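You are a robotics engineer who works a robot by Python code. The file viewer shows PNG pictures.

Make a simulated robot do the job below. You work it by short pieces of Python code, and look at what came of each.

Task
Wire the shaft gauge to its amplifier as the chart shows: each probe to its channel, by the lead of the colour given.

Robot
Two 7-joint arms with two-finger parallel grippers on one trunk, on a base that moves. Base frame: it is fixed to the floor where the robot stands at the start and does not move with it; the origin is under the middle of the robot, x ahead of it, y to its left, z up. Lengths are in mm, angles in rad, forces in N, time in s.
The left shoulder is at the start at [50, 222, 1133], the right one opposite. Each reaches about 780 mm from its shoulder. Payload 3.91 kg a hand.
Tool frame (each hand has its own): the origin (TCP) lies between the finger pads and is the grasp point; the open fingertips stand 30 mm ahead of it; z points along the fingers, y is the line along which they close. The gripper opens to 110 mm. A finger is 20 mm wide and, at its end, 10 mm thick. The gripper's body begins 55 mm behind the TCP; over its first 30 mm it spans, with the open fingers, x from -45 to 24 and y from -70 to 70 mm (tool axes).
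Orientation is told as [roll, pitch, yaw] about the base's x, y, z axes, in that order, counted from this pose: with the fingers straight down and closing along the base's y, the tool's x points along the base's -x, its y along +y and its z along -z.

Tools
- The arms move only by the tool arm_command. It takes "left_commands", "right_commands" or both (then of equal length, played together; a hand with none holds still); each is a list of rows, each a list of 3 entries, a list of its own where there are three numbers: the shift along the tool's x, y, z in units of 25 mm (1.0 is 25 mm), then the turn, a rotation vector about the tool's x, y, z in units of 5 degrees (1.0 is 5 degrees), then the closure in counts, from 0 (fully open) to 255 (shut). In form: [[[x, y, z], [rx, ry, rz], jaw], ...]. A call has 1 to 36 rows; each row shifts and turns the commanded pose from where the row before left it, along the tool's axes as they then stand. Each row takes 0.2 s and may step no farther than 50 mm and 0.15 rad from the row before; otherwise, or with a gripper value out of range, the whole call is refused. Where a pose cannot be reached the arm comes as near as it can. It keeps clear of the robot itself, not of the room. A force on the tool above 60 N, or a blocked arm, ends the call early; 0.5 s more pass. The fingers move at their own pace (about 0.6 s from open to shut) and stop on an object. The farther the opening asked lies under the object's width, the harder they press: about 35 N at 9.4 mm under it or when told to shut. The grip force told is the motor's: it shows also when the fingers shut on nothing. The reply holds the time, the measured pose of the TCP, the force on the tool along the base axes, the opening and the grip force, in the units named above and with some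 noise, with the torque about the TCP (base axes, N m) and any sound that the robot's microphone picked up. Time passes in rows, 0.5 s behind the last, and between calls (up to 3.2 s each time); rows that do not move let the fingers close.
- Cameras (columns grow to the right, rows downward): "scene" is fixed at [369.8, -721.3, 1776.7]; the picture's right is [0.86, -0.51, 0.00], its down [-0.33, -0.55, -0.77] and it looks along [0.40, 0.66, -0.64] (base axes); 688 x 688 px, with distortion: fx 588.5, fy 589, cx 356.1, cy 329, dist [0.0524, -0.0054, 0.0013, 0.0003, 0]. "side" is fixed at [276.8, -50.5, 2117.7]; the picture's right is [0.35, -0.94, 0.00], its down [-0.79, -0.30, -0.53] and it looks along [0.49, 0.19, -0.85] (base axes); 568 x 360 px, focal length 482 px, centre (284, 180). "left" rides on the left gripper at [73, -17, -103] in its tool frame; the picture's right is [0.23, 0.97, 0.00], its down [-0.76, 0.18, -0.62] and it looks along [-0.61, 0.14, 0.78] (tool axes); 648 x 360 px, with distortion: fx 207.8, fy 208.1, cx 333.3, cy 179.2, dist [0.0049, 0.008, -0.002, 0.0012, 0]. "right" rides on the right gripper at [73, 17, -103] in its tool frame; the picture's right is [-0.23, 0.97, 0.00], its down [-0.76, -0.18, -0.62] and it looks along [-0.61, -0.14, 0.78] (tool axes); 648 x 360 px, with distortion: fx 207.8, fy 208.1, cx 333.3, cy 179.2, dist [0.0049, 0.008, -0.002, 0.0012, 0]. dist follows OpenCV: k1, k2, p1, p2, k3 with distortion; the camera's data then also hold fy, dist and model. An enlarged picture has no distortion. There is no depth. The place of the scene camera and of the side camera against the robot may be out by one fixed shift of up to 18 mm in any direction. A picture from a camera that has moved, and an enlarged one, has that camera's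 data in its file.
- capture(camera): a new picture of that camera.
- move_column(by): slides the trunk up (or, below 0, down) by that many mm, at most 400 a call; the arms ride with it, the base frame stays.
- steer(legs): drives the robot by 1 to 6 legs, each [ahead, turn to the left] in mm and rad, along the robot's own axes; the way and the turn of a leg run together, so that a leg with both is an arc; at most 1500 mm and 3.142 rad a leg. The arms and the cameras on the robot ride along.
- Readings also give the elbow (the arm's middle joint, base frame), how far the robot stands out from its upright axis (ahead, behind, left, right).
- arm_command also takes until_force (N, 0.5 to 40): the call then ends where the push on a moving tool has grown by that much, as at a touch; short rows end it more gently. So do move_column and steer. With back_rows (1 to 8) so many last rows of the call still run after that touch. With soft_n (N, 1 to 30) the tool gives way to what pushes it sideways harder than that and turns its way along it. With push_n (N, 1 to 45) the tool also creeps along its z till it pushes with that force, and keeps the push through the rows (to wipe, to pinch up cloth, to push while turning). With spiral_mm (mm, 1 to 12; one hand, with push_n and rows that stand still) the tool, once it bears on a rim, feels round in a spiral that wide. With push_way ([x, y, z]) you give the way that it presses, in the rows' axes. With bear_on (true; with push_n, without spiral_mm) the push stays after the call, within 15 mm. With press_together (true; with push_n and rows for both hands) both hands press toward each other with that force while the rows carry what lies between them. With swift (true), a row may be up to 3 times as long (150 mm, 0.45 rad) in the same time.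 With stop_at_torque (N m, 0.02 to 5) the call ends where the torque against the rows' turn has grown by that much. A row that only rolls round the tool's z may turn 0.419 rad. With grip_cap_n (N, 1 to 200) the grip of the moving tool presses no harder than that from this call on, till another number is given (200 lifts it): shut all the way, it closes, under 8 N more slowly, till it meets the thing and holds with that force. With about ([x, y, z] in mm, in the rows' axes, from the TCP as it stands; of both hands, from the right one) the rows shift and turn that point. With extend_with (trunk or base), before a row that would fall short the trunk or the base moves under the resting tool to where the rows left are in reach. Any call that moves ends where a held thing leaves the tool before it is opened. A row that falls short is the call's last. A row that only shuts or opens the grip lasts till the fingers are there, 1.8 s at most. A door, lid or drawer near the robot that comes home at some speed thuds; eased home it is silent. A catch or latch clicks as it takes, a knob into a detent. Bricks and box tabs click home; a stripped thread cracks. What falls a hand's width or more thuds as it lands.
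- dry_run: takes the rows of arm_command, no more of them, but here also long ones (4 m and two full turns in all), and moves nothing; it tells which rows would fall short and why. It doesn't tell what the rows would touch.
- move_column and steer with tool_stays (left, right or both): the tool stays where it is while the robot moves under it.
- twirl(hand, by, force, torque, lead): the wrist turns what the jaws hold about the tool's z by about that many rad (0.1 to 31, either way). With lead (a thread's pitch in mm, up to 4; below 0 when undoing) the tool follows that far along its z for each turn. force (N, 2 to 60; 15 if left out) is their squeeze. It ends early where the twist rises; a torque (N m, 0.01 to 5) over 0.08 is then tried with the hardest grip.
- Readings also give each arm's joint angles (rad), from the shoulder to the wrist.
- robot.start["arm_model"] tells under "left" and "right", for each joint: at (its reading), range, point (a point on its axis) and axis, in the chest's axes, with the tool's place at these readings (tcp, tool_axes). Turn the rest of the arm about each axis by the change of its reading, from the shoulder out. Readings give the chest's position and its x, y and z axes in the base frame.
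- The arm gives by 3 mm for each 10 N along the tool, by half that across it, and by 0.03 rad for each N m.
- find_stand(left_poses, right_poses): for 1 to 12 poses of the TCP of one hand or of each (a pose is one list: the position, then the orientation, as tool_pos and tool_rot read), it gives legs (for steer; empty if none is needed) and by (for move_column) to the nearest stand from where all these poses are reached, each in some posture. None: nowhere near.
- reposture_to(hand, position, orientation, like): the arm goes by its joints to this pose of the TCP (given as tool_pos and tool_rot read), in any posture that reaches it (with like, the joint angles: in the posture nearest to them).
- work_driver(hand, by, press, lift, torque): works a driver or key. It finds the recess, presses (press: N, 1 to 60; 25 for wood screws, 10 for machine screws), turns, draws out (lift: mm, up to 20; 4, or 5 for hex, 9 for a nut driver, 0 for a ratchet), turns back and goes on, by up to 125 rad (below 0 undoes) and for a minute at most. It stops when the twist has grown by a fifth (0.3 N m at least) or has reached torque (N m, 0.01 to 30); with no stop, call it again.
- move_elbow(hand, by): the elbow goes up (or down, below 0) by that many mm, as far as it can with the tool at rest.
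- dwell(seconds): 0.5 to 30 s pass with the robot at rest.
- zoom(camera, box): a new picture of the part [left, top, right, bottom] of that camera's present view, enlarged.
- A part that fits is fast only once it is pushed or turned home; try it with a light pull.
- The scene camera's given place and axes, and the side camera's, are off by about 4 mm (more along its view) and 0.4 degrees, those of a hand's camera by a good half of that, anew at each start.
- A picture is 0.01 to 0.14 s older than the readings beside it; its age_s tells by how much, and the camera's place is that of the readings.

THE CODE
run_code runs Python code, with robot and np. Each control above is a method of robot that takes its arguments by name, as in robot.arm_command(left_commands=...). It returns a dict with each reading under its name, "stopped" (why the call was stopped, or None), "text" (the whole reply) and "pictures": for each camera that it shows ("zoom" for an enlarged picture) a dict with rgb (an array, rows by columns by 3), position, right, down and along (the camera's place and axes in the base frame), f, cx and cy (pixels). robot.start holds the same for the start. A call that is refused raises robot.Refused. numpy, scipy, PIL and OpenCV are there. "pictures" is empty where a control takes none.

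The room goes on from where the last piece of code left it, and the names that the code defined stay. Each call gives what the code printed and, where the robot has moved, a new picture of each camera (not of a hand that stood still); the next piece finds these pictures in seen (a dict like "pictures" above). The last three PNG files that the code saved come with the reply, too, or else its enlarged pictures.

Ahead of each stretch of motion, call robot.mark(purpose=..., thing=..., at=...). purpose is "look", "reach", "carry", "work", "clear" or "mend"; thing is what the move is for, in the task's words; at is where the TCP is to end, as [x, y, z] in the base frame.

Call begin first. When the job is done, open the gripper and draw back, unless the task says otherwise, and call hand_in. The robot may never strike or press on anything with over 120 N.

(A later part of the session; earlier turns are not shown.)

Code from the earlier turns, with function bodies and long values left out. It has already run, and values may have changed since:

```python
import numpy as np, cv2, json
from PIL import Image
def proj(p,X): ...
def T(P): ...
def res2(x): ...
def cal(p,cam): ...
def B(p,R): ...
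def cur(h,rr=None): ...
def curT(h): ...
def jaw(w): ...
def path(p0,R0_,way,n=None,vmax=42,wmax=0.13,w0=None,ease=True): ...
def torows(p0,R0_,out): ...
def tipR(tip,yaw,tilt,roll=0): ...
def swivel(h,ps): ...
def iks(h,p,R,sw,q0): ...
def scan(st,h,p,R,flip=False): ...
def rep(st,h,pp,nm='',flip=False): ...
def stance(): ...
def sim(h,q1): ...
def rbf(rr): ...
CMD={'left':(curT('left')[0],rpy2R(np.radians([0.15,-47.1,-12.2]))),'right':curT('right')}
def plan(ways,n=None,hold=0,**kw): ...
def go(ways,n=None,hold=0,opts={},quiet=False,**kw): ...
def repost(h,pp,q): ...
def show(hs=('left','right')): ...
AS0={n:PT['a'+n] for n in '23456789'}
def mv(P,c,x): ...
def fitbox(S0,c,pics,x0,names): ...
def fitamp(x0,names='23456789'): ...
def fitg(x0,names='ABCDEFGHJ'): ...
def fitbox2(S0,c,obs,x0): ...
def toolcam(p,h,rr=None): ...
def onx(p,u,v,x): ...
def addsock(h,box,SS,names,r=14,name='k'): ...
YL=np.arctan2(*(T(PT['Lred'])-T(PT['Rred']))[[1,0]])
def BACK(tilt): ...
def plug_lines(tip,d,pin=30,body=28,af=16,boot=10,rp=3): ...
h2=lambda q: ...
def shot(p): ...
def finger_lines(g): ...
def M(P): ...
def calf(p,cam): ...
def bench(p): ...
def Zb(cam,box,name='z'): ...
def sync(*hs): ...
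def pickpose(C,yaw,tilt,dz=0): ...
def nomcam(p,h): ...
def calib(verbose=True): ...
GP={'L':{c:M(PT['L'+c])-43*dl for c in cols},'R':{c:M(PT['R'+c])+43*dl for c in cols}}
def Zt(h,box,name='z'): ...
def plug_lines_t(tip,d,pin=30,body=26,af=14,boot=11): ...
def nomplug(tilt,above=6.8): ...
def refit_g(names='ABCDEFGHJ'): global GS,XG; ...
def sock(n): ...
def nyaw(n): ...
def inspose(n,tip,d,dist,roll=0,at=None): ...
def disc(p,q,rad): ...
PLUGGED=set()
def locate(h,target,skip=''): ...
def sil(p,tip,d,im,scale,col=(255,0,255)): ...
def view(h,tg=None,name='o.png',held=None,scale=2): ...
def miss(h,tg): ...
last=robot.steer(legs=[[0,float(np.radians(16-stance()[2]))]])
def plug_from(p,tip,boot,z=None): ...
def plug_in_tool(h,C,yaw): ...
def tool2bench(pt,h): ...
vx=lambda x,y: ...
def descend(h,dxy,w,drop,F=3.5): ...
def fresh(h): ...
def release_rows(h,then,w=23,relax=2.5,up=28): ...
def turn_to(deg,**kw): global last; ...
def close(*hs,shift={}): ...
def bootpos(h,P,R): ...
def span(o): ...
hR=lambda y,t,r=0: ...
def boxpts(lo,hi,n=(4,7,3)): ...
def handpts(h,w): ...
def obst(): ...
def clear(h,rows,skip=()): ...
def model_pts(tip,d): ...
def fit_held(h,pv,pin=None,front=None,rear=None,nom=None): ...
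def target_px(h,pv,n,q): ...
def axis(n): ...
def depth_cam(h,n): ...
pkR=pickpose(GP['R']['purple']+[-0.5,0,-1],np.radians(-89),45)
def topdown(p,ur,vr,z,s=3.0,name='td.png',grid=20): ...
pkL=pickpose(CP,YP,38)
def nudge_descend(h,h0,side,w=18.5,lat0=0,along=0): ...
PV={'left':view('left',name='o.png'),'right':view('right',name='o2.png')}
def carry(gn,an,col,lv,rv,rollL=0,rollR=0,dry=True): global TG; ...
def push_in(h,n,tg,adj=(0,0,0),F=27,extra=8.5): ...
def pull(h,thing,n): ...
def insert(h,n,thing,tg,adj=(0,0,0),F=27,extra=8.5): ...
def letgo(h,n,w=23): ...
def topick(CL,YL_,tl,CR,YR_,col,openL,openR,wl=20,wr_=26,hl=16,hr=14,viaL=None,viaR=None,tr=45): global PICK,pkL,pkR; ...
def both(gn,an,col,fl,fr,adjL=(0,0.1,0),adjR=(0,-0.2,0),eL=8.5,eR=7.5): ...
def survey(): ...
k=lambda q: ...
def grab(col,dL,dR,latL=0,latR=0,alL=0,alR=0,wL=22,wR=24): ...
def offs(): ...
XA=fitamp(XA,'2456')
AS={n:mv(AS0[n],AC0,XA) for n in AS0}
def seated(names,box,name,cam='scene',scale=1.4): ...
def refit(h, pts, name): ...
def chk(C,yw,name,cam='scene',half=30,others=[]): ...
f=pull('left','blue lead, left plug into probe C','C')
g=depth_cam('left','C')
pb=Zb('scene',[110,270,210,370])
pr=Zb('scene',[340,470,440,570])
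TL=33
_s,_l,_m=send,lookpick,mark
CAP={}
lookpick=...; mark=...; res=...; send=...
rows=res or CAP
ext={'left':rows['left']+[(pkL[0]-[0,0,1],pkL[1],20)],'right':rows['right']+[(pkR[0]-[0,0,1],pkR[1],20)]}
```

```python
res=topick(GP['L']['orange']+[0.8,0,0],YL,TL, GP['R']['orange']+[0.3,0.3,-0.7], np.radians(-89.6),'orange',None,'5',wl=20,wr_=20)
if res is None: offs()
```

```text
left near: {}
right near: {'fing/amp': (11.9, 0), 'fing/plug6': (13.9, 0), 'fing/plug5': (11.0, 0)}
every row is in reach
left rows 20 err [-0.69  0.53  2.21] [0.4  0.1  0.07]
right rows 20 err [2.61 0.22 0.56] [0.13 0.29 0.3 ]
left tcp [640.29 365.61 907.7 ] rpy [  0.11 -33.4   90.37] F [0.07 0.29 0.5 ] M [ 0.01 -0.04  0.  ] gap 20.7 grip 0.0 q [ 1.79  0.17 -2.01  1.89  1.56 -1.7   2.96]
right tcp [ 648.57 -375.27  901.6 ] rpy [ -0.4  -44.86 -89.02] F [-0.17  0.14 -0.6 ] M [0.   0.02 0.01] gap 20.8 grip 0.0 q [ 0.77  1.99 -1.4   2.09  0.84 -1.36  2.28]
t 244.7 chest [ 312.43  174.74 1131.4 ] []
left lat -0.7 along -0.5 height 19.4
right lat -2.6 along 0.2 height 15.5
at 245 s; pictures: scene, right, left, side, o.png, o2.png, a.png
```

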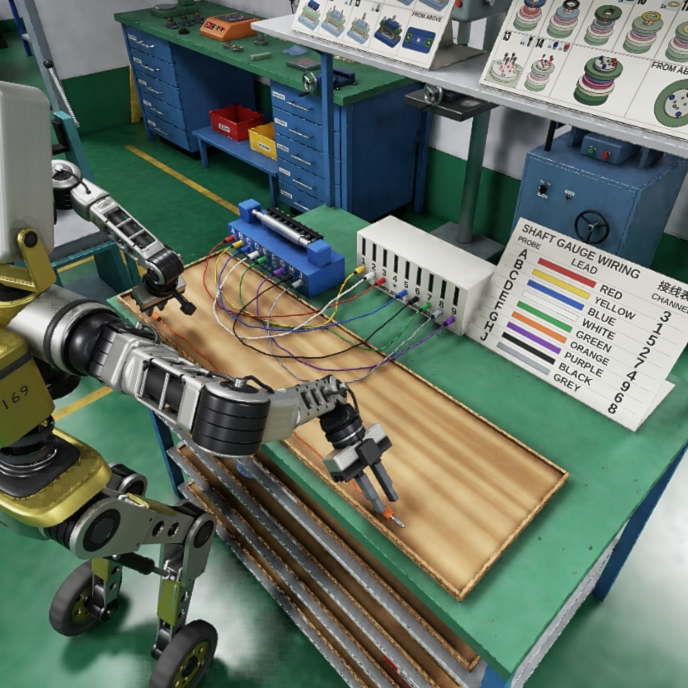

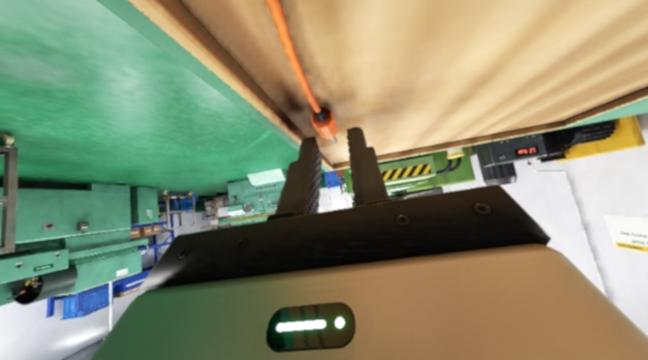

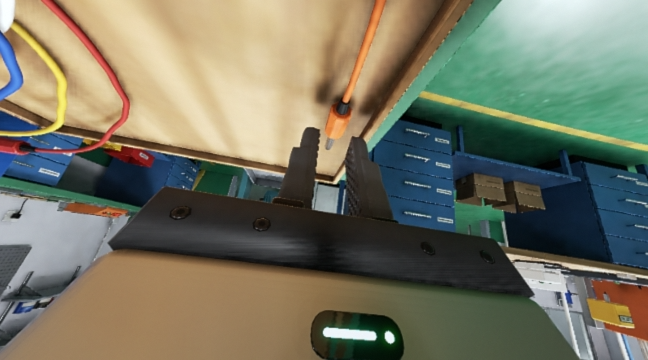

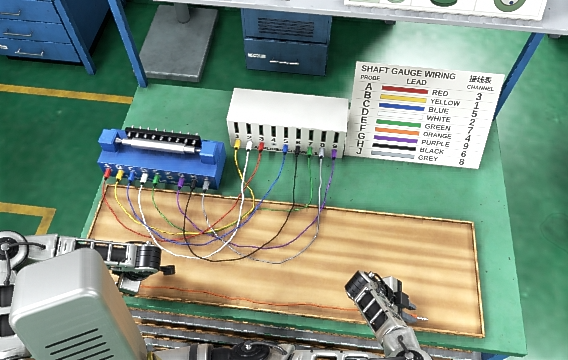

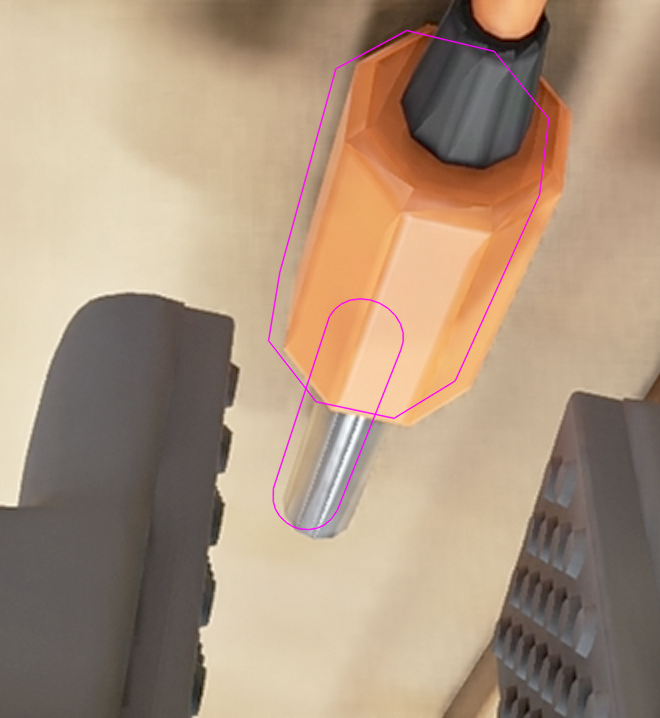

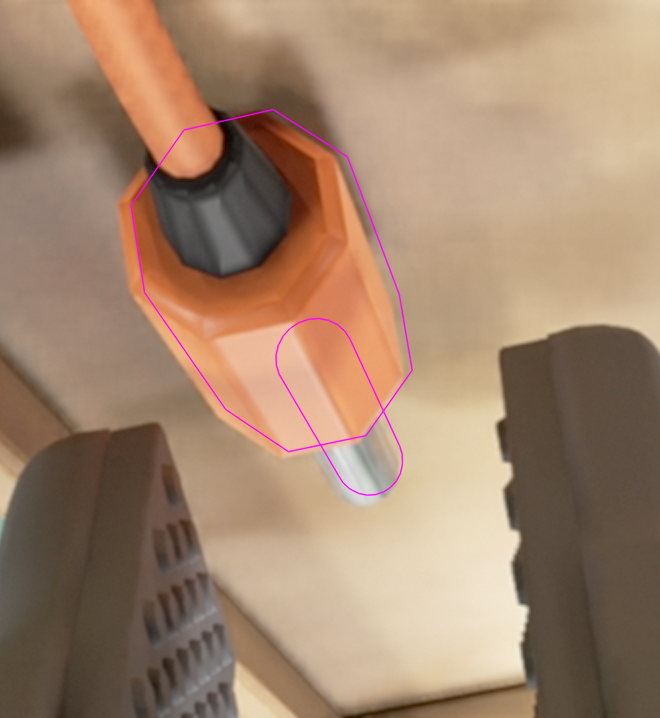

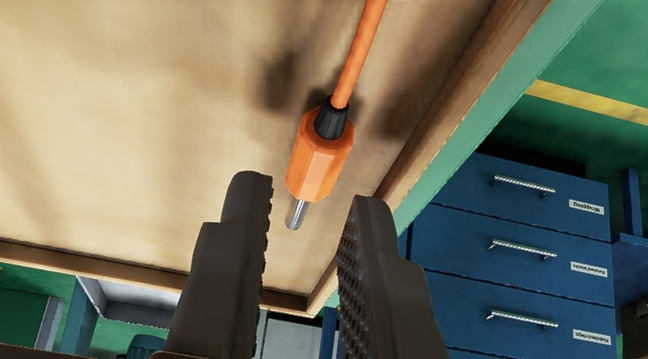

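```python
a_=refit('left',[((304,529),(315,538)),((394,418),(410,424)),((269,340),(284,345)),((549,120),(572,110)),((336,68),(356,62))],'o.png')
b_=refit('right',[((369,495),(363,505)),((289,451),(281,458)),((412,370),(402,375)),((131,205),(118,207)),((348,157),(335,156))],'o2.png')
seated('12356789',[345,235,465,355],'a.png')
P,R=curT('left'); print(R[:,1]); P,R=curT('right'); print(R[:,1])
```

```text
left along -3.7 left 0.8 up 2.1 yaw 0.0 res [ 0.6 -1.1  0.4 -0.7 -0.4 -1.   0.3  1.9 -0.7  0. ]
right along -2.4 left -0.5 up 1.1 yaw 0.1 res [-0.3 -1.5 -0.6 -0.3  0.7 -0.1 -0.6  0.3  0.6  0.9]
[-1.   -0.01  0.  ]
[ 1.    0.01 -0.  ]
at 245 s; pictures: o.png, o2.png, a.png
```

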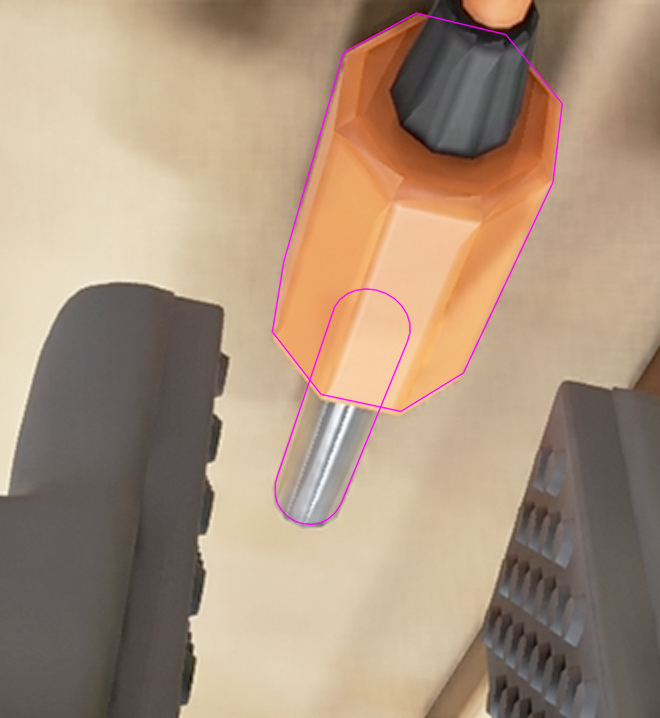

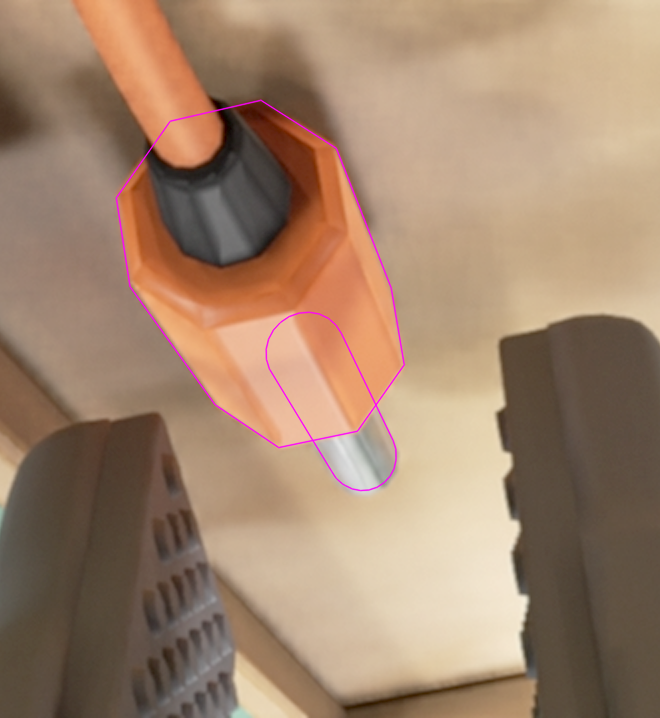

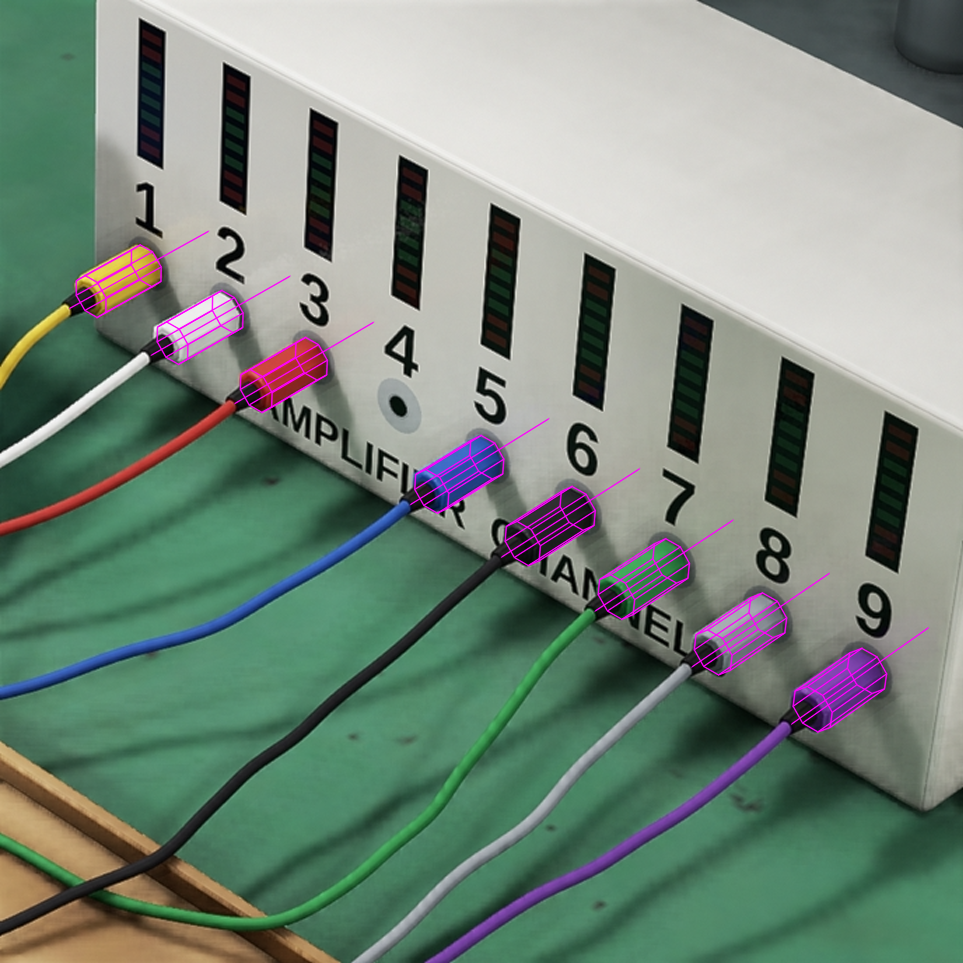

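```python
print(sock('F'),sock('4'))
if grab('orange',18.6,15.0,latL=-0.1,latR=-2.9,alL=-2.5,alR=-0.3,wL=20,wR=20):
    HELD={'left':nomplug(TL),'right':nomplug(45)}; PL,RL=curT('left'); PR,RR=curT('right')
    res=carry('F','4','orange',[(PL+[8,0,52],hR(83,TL),0),(np.array([805,sock('F')[1]+15,972.]),hR(35,TL),0)],[(PR+[12,45,58],hR(-82,45),0),(np.array([865,-185,1000.]),hR(-48,45),0),(np.array([1005,sock('4')[1]-40,968.]),hR(-10,45),0)])
```

```text
[971.08 327.37 890.96] [1132.41   33.23  890.09]
floor contact Fz [5.8, 2.4] tip height [np.float64(0.10000000000002274), np.float64(0.5)] None
{'left': (12.7, 35.2), 'right': (12.7, 35.7)}
span [709. 684. 661. 639. 619. 600. 581. 560. 537. 511. 483. 457. 435. 420. 410. 405. 404.]
left near: {}
right near: {}
every row is in reach
left near: {'fing/plugG': (6.0, 1), 'fing/plugE': (6.2, 1), 'fing/gauge': (3.0, 1)}
right near: {'fing/plug3': (3.8, 1), 'fing/plug5': (3.7, 1), 'fing/amp': (3.0, 1)}
left rows 17 err [-0.17  1.8   1.94] [-0.19 -0.11 -0.01]
right rows 17 err [-1.49 -0.77 -4.27] [ 0.24  0.08 -0.01]
left tcp [901.21 330.69 916.7 ] rpy [ -0.23 -33.12  -1.13] F [-1.09 -0.25  0.2 ] M [0.01 0.02 0.  ] gap 12.8 grip 34.9 q [ 1.67  0.14 -1.93  1.2   1.32 -0.89  0.95]
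right tcp [1057.64   32.26  907.3 ] rpy [  0.34 -44.92  -0.1 ] F [-0.32 -0.03 -0.1 ] M [0.02 0.03 0.03] gap 12.7 grip 35.0 q [ 1.11  0.65 -1.02  1.13  0.62 -1.03  0.77]
t 250.9 chest [ 312.19  175.01 1130.9 ] []
left sockets used  shift(bench) [0. 0. 0.] sd [2. 2. 2.] res []
gap 12.15 miss [-0.03 -1.71 -2.08]
right sockets used  shift(bench) [0. 0. 0.] sd [2. 2. 2.] res []
gap 13.52 miss [0.   0.69 4.38]
at 251 s; pictures: scene, right, left, side, o.png, o2.png
```

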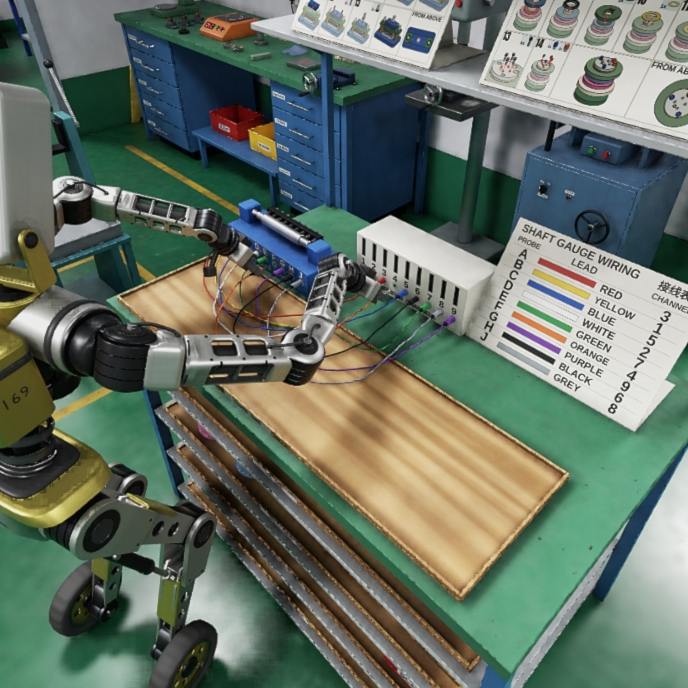

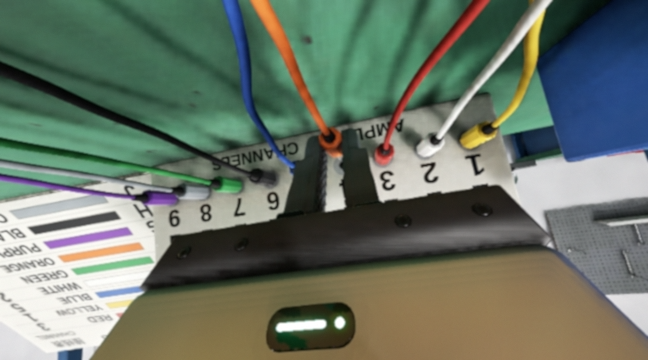

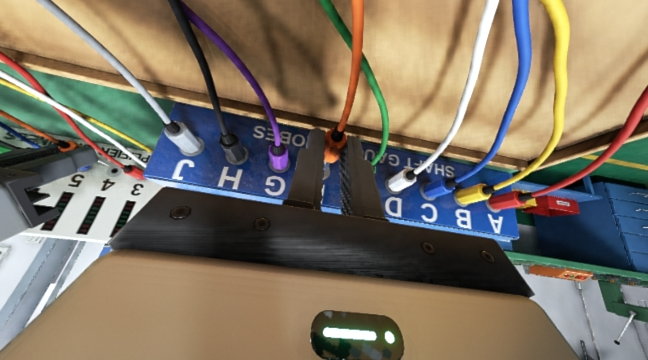

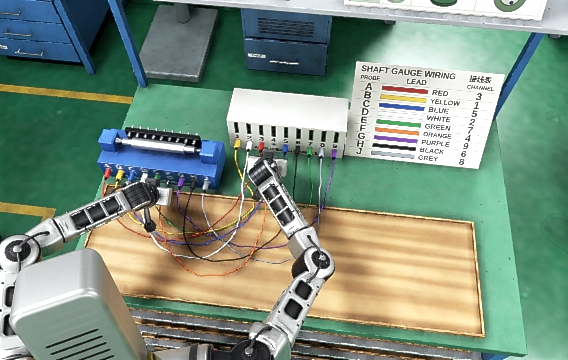

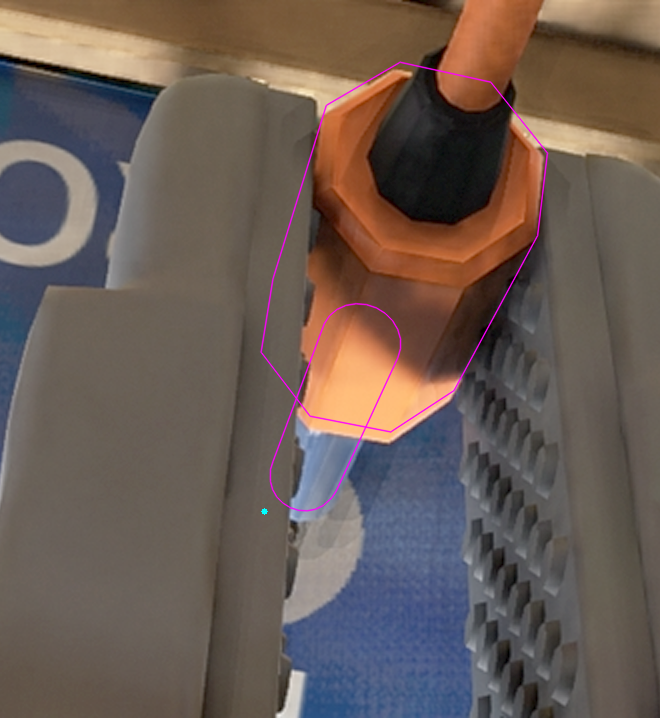

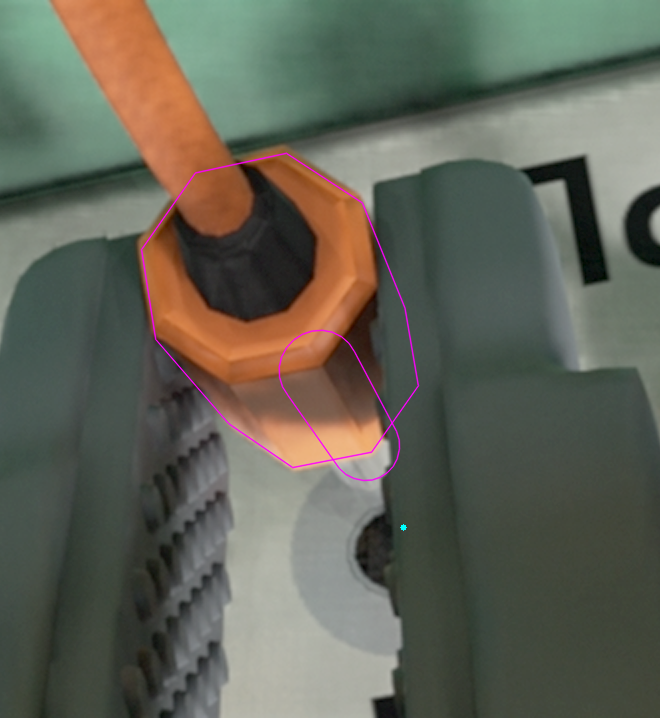

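```python
def ringview(h,n,tg,name,rr=(3.7,10.0)):
    P,R=curT(h); pv=PV[h]; a=R.T@axis(n); z=R.T@np.array([0,0,1.]); s=np.cross(z,a)
    im=cv2.resize(np.ascontiguousarray(pv['rgb']),None,fx=2,fy=2,interpolation=cv2.INTER_CUBIC); im=(255*(im/255.)**0.65).astype(np.uint8)
    for r in rr:
        q=(proj(pv,[tg+r*(np.cos(t)*s+np.sin(t)*z) for t in np.linspace(0,2*np.pi,48,endpoint=False)])+.5)*2-.5
        for x in q: cv2.circle(im,tuple(int(round(v)) for v in x),1,(255,0,0),-1)
    sil(pv,*HELD[h],im,2)
    Image.fromarray(im[:,im.shape[1]//2-330:im.shape[1]//2+330]).save(name)
HELD['left']=fit_held('left',PV['left'],520,443,69); HELD['right']=fit_held('right',PV['right'],490,470,146)
TG['left']=target_px('left',PV['left'],'F',(262,522)); TG['right']=target_px('right',PV['right'],'4',(393,550))
for h,n,nm in (('left','F','o.png'),('right','4','o2.png')): miss(h,TG[h]); ringview(h,n,TG[h],nm)
```

```text
held: up 0.8 pitch 0.3 along -0.28 res [ 0.36 -0.93  0.47]
held: up -0.1 pitch 1.4 along -0.35 res [ 0.18 -0.46  0.28]
gap 12.42 miss [-0.02 -1.72 -2.11]
gap 14.0 miss [-0.12 -0.57  4.87]
at 251 s; pictures: o.png, o2.png
```

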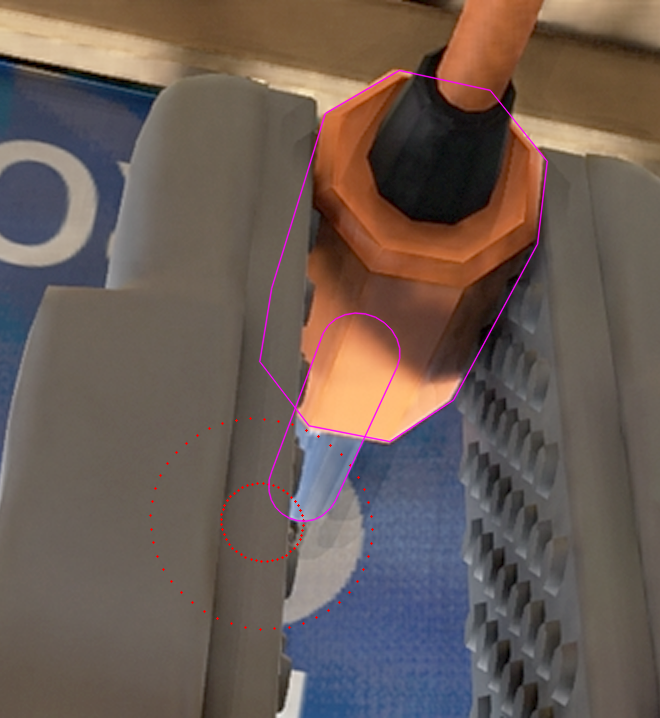

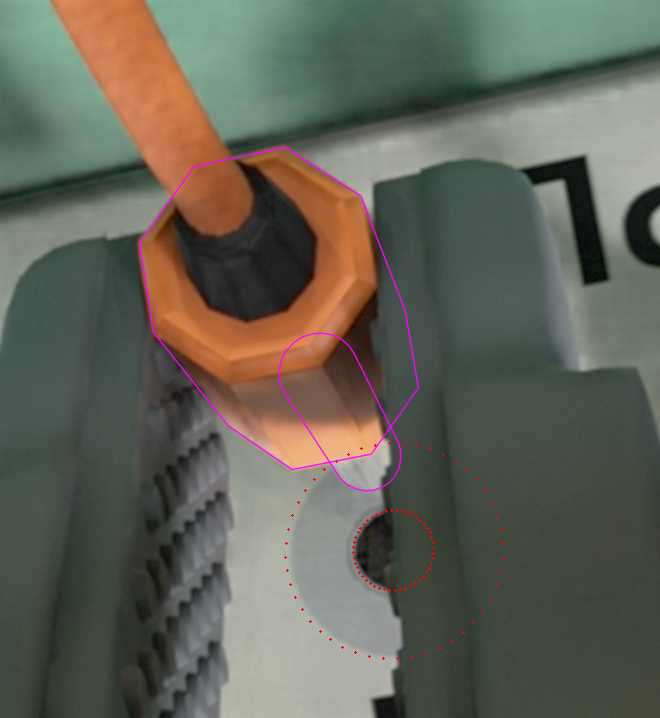

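```python
TG['left']=target_px('left',PV['left'],'F',(259.5,522)); miss('left',TG['left'])
th='orange lead, left plug into probe F'
mark('work',th,inspose('F',*HELD['left'],-30)[0]); dep=push_in('left','F',TG['left'],(0,0,0),27,8.5)
if 'snap' in last['text'] and dep>26:
    f=pull('left',th,'F'); g=depth_cam('left','F'); print('depth by map',g); view('left',name='o.png')
    if f>2 and g>26.3:
        PLUGGED.add('F'); letgo('left','F')
        fresh('right'); PV['right']=view('right',TG['right'],'b.png'); ringview('right','4',TG['right'],'o2.png',rr=(3.7,9.5))
else: fresh('left'); view('left',name='o.png')
```

```text
gap 12.42 miss [-0.03 -1.94 -2.07]
depth 28.0 lateral [-0.03 -1.15 -0.52] F [-9.05  3.43  3.8 ] q4 0.834 ['heard: snap', 'stopped in row 12 (left hand): the force on the tool changed']
pull: push before 9.1 back 6.1 pull 8.3 moved 0.0 None []
left sockets used  shift(bench) [0. 0. 0.] sd [2. 2. 2.] res []
depth by map 28.313638515289338
at 256 s; pictures: scene, left, side, o.png, b.png, o2.png
```

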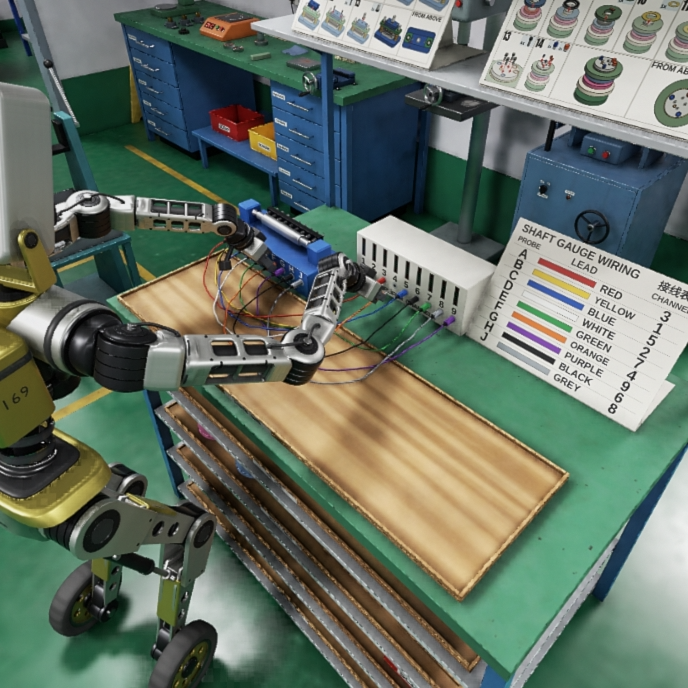

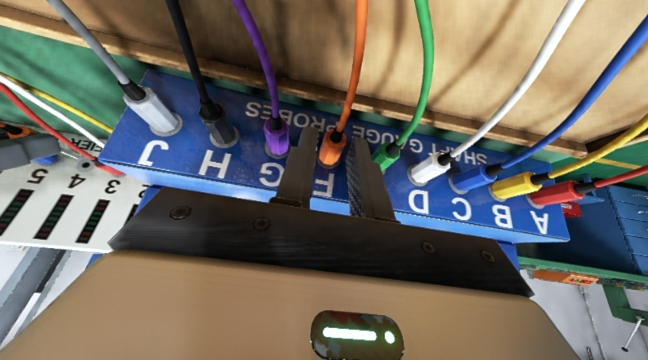

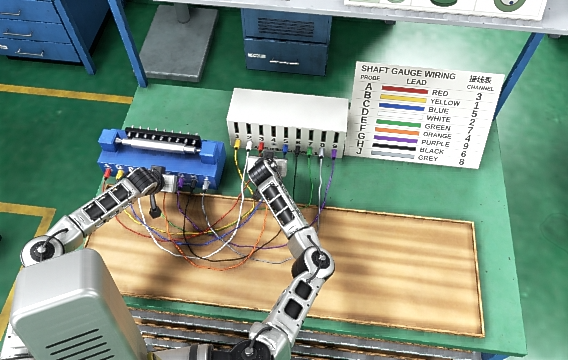

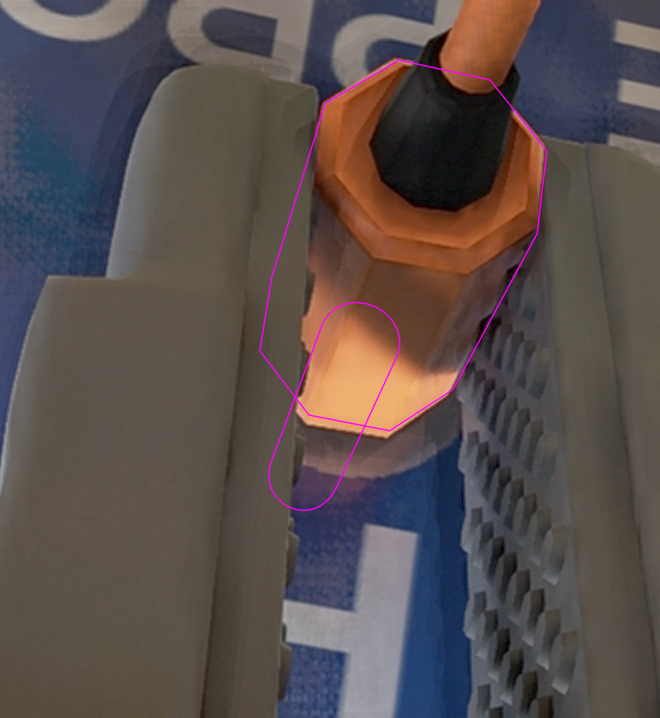

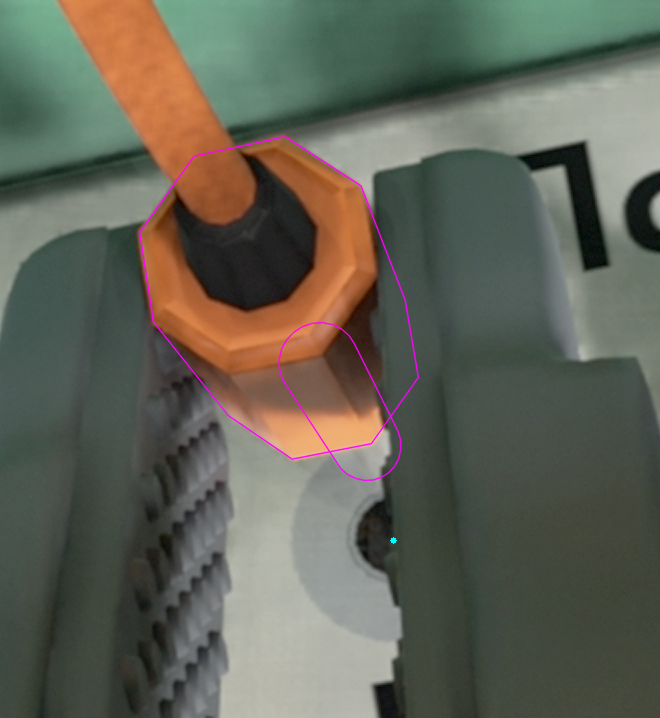

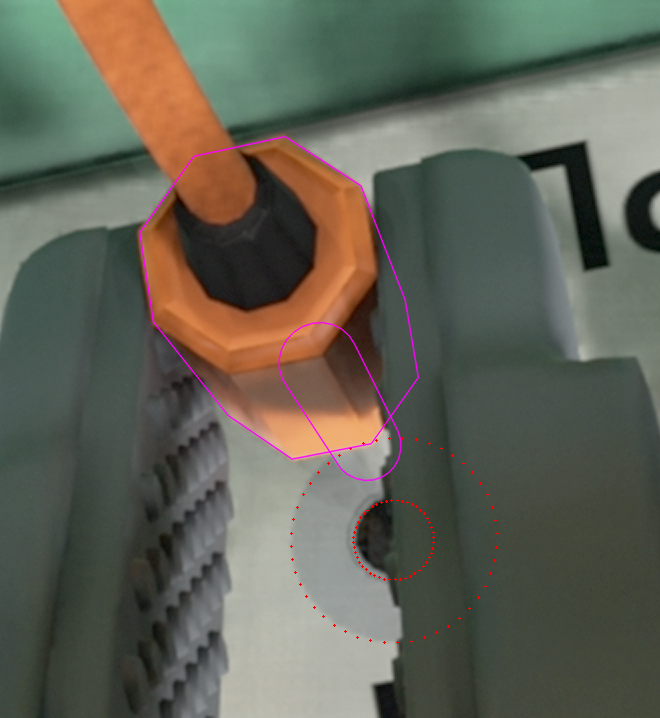

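```python
TG['right']=target_px('right',PV['right'],'4',(394,536.5)); miss('right',TG['right'])
th='orange lead, right plug into channel 4'
mark('work',th,inspose('4',*HELD['right'],-30)[0]); dep=push_in('right','4',TG['right'],(0,-0.1,0),27,7.5)
if 'snap' in last['text'] and dep>26:
    f=pull('right',th,'4'); g=depth_cam('right','4'); print('depth by map',g)
    if f>2 and g>26.3: PLUGGED.add('4')
fresh('right'); view('right',name='o2.png'); print(sorted(PLUGGED))
```

```text
gap 14.3 miss [-0.1  -0.45  4.54]
depth 29.5 lateral [-0.    1.07  0.31] F [-6.74 -0.22  4.  ] q4 0.735 ['heard: snap', 'stopped in row 12 (right hand): the force on the tool change']
pull: push before 6.7 back 5.2 pull 5.7 moved -0.2 None []
right sockets used  shift(bench) [0. 0. 0.] sd [2. 2. 2.] res []
depth by map 29.436867833201926
['1', '2', '3', '4', '5', '6', '7', '8', '9', 'A', 'B', 'C', 'D', 'E', 'F', 'G', 'H', 'J']
at 260 s; pictures: scene, right, side, o2.png
```

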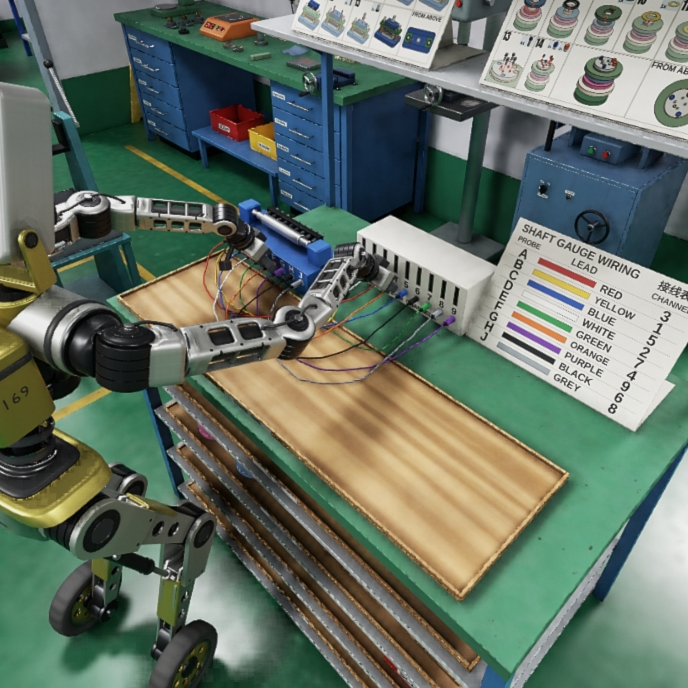

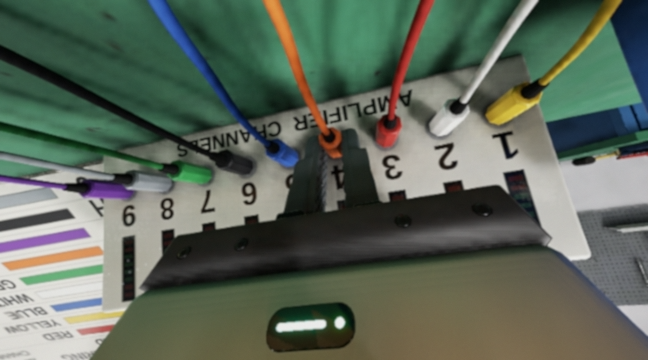

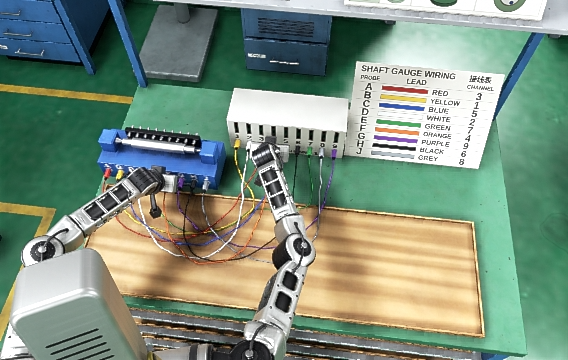

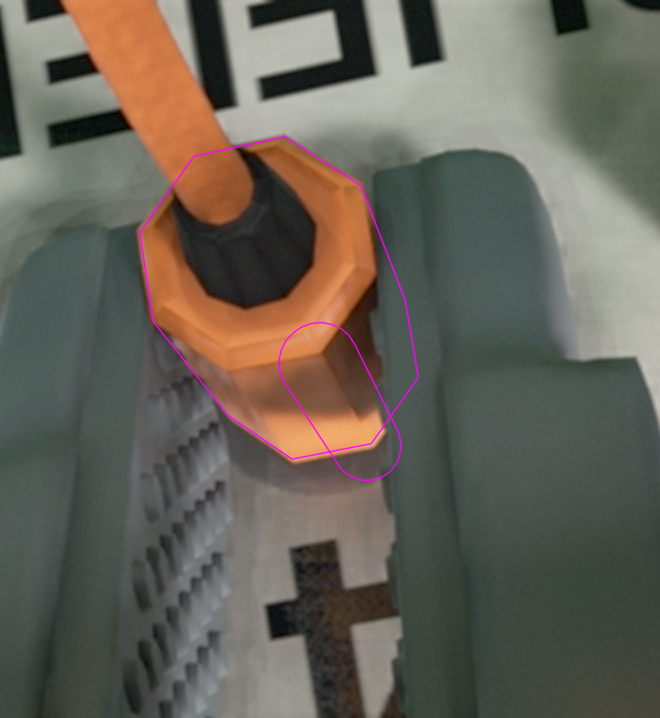

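```python
sync('left'); o={}; pre={}
for h,n,end in (('left',None,(np.array([770,380,1020.]),hR(5,30))),('right','4',(np.array([800,-110,1020.]),hR(-5,35)))):
    P0,R_=CMD[h]; pre[h]=[]
    if n: f=T(last[h+'_wrist_force'])@axis(n); P0=P0+axis(n)*np.clip(f*0.3,0,3); pre[h]=[(P0,R_,23)]*2
    d=R_@HELD[h][1]; upv=np.cross(d,R_[:,1]); upv*=np.sign(upv[2])
    o[h]=(P0,R_,[(P0-R_[:,2]*12+upv*22,R_,23),(P0+[-65,0,72],R_,30),(end[0],end[1],100)])
N=max(len(pre[h])+len(path(*o[h],w0=23)) for h in o)
rows={h:pre[h]+path(*o[h],n=N-len(pre[h]),w0=23) for h in o}
N=max(len(r_) for r_ in rows.values()); rows={h:r_+[r_[-1]]*(N-len(r_)) for h,r_ in rows.items()}
for h in rows: clear(h,rows[h][2:]); print([ (r[0].round(0).tolist(),round(float(r[2]))) for r in rows[h]])
t=robot.dry_run(**{h+'_commands':torows(*CMD[h],rows[h]) for h in rows})['text']; print(t[:500])
if 'every row' in t:
    mark('clear','orange lead, both plugs',rows['left'][-1][0]); send(rows)
    seated('123456789',[345,235,465,355],'a.png'); seated('ABCDEFGHJ',[205,215,325,335],'b.png')
```

```text
left near: {}
[([941.0, 327.0, 924.0], 23), ([936.0, 327.0, 943.0], 23), ([927.0, 327.0, 957.0], 25), ([910.0, 327.0, 969.0], 27), ([890.0, 327.0, 979.0], 29), ([872.0, 327.0, 987.0], 33), ([856.0, 329.0, 994.0], 44), ([839.0, 335.0, 1001.0], 55), ([822.0, 343.0, 1007.0], 66), ([805.0, 354.0, 1013.0], 77), ([788.0, 366.0, 1017.0], 88), ([776.0, 375.0, 1019.0], 96), ([770.0, 380.0, 1020.0], 100)]
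right near: {'fing/amp': (10.3, 0), 'fing/plug4': (8.6, 0), 'fing/plug3': (12.8, 0), 'fing/plug5': (11.5, 0)}
[([1098.0, 32.0, 914.0], 23), ([1098.0, 32.0, 914.0], 23), ([1094.0, 32.0, 934.0], 23), ([1073.0, 32.0, 965.0], 26), ([1036.0, 32.0, 985.0], 30), ([1003.0, 29.0, 994.0], 39), ([970.0, 20.0, 1001.0], 49), ([937.0, 5.0, 1008.0], 59), ([904.0, -17.0, 1013.0], 69), ([870.0, -43.0, 1017.0], 79), ([836.0, -73.0, 1019.0], 89), ([812.0, -97.0, 1020.0], 96), ([800.0, -110.0, 1020.0], 100)]
every row is in reach
left rows 13 err [ 0.42 -1.37  1.  ] [ 0.06 -0.13 -0.43]
right rows 13 err [ 2.6  -1.11  2.4 ] [ 0.33  0.48 -0.06]
left tcp [ 770.42  378.63 1021.  ] rpy [  0.06 -30.14   4.54] F [ 0.05  0.19 -0.5 ] M [0.   0.02 0.01] gap 100.2 grip 0.1 q [ 1.96  0.53 -1.85  1.87  1.38 -1.18  1.21]
right tcp [ 802.6  -111.11 1022.4 ] rpy [  0.34 -34.49  -5.25] F [ 0.64 -0.77  0.1 ] M [ 0.02 -0.01  0.01] gap 99.8 grip 0.0 q [ 0.93  1.66 -0.76  2.24  1.22 -1.33  1.02]
t 263.0 chest [ 312.69  175.4  1128.7 ] []
at 263 s; pictures: scene, right, left, side, a.png, b.png
```

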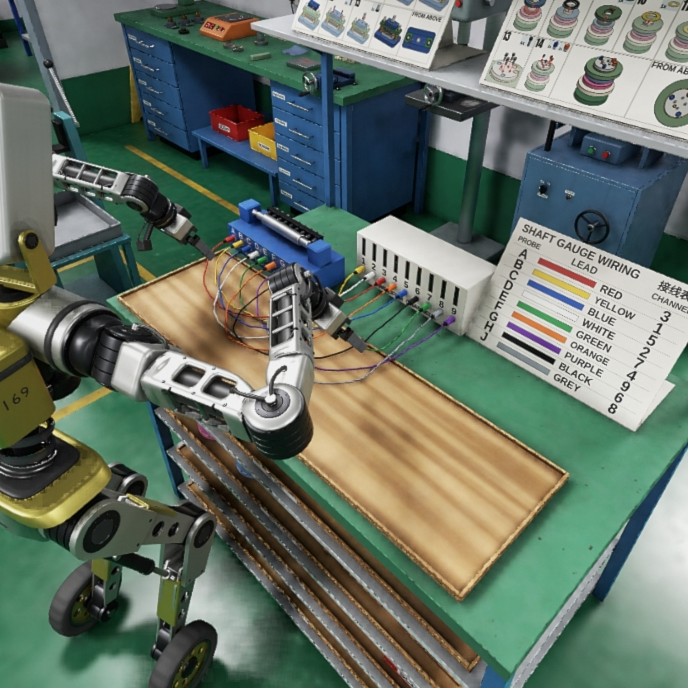

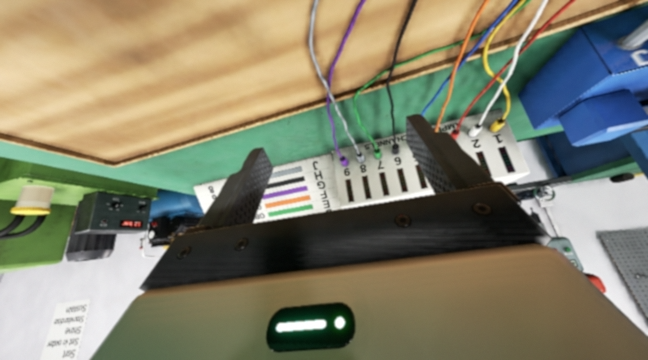

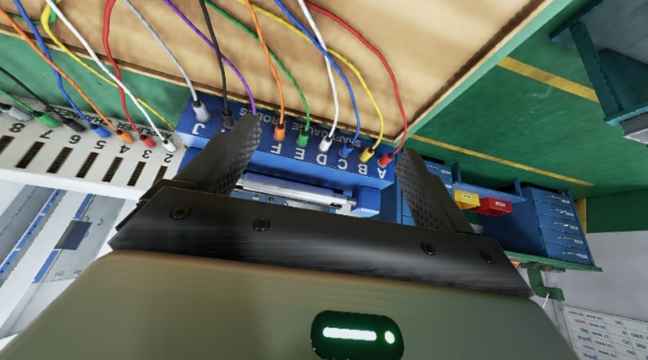

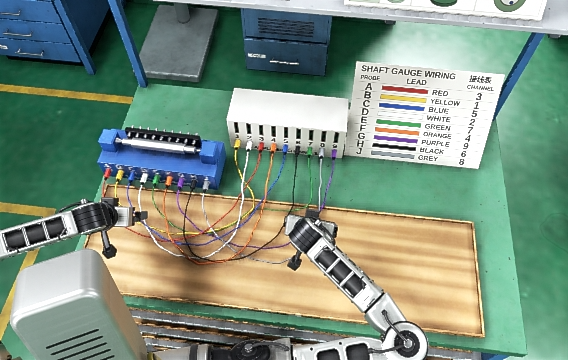

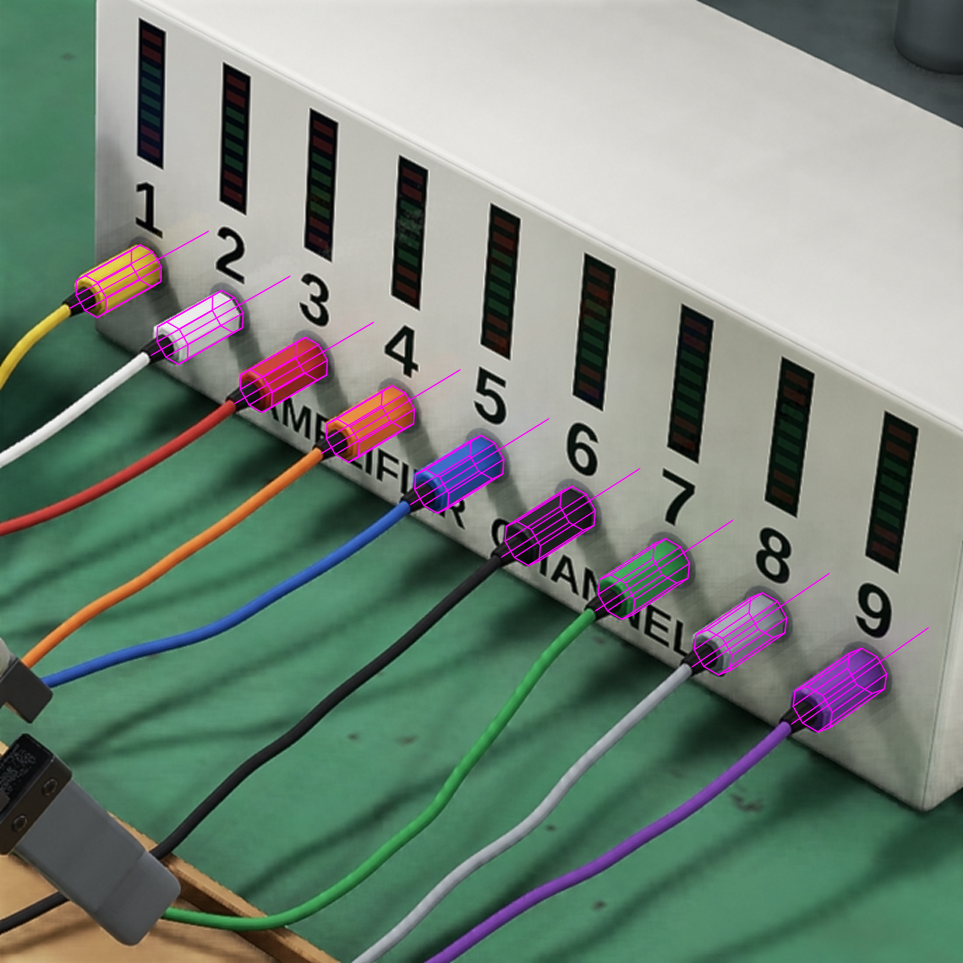

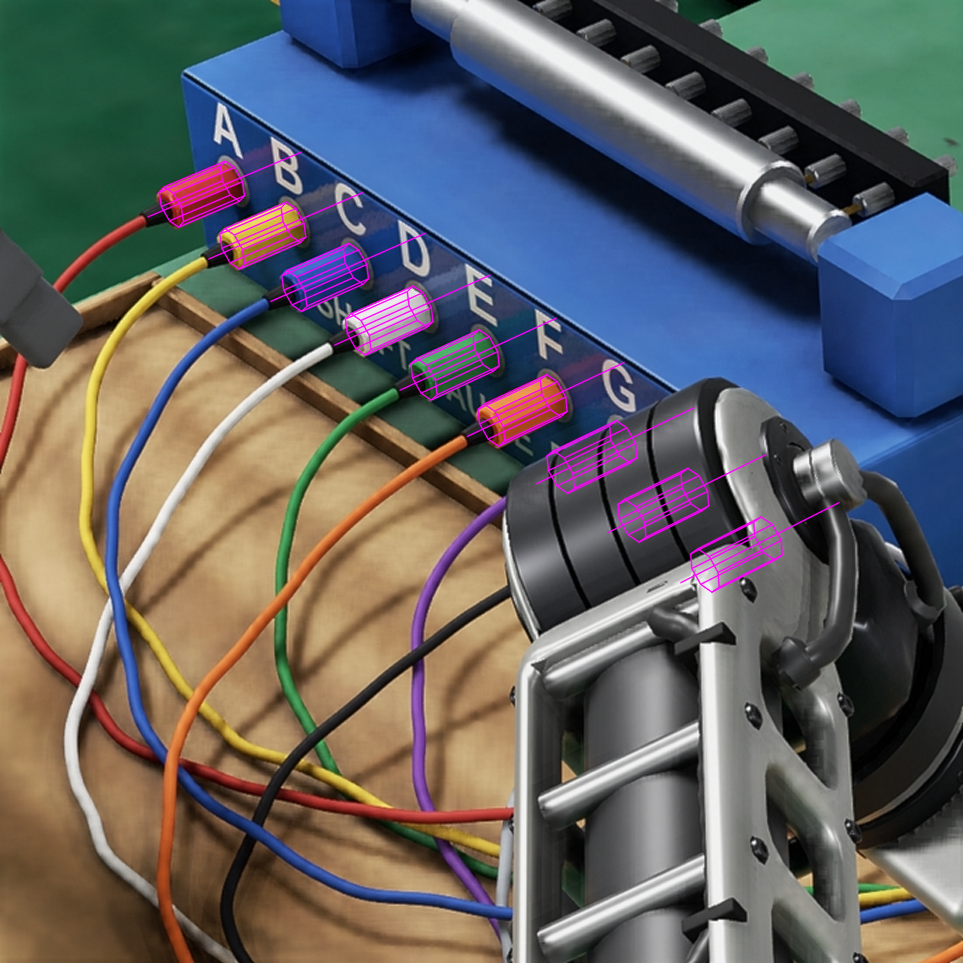

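```python
p=robot.zoom(camera='side',box=[95,140,225,222])['pictures']['zoom']; im1=cv2.resize(np.ascontiguousarray(p['rgb']),None,fx=2,fy=2,interpolation=cv2.INTER_CUBIC); Image.fromarray(im1).save('a.png')
p=robot.zoom(camera='side',box=[345,55,515,175])['pictures']['zoom']; Image.fromarray(cv2.resize(np.ascontiguousarray(p['rgb']),None,fx=1.6,fy=1.6,interpolation=cv2.INTER_CUBIC)).save('b.png')
s0=robot.start['pictures']['side']['rgb']; s1=robot.capture(camera='side')['pictures']['side']['rgb']
c=lambda a:cv2.resize(np.ascontiguousarray(a[50:230,70:530]),None,fx=2.4,fy=2.4,interpolation=cv2.INTER_CUBIC)
Image.fromarray(np.vstack([c(s0),c(s1)])).save('c.png')
print('amp',XA,np.hypot(*XA[:2]), [ (n,np.linalg.norm(np.array(AS[n])-np.array(AS0[n])).round(1)) for n in '159'])
```

```text
amp [  8.27 -41.35   0.04] 42.16773984920071 [('1', np.float64(43.8)), ('5', np.float64(44.6)), ('9', np.float64(46.0))]
at 263 s; pictures: a.png, b.png, c.png
```

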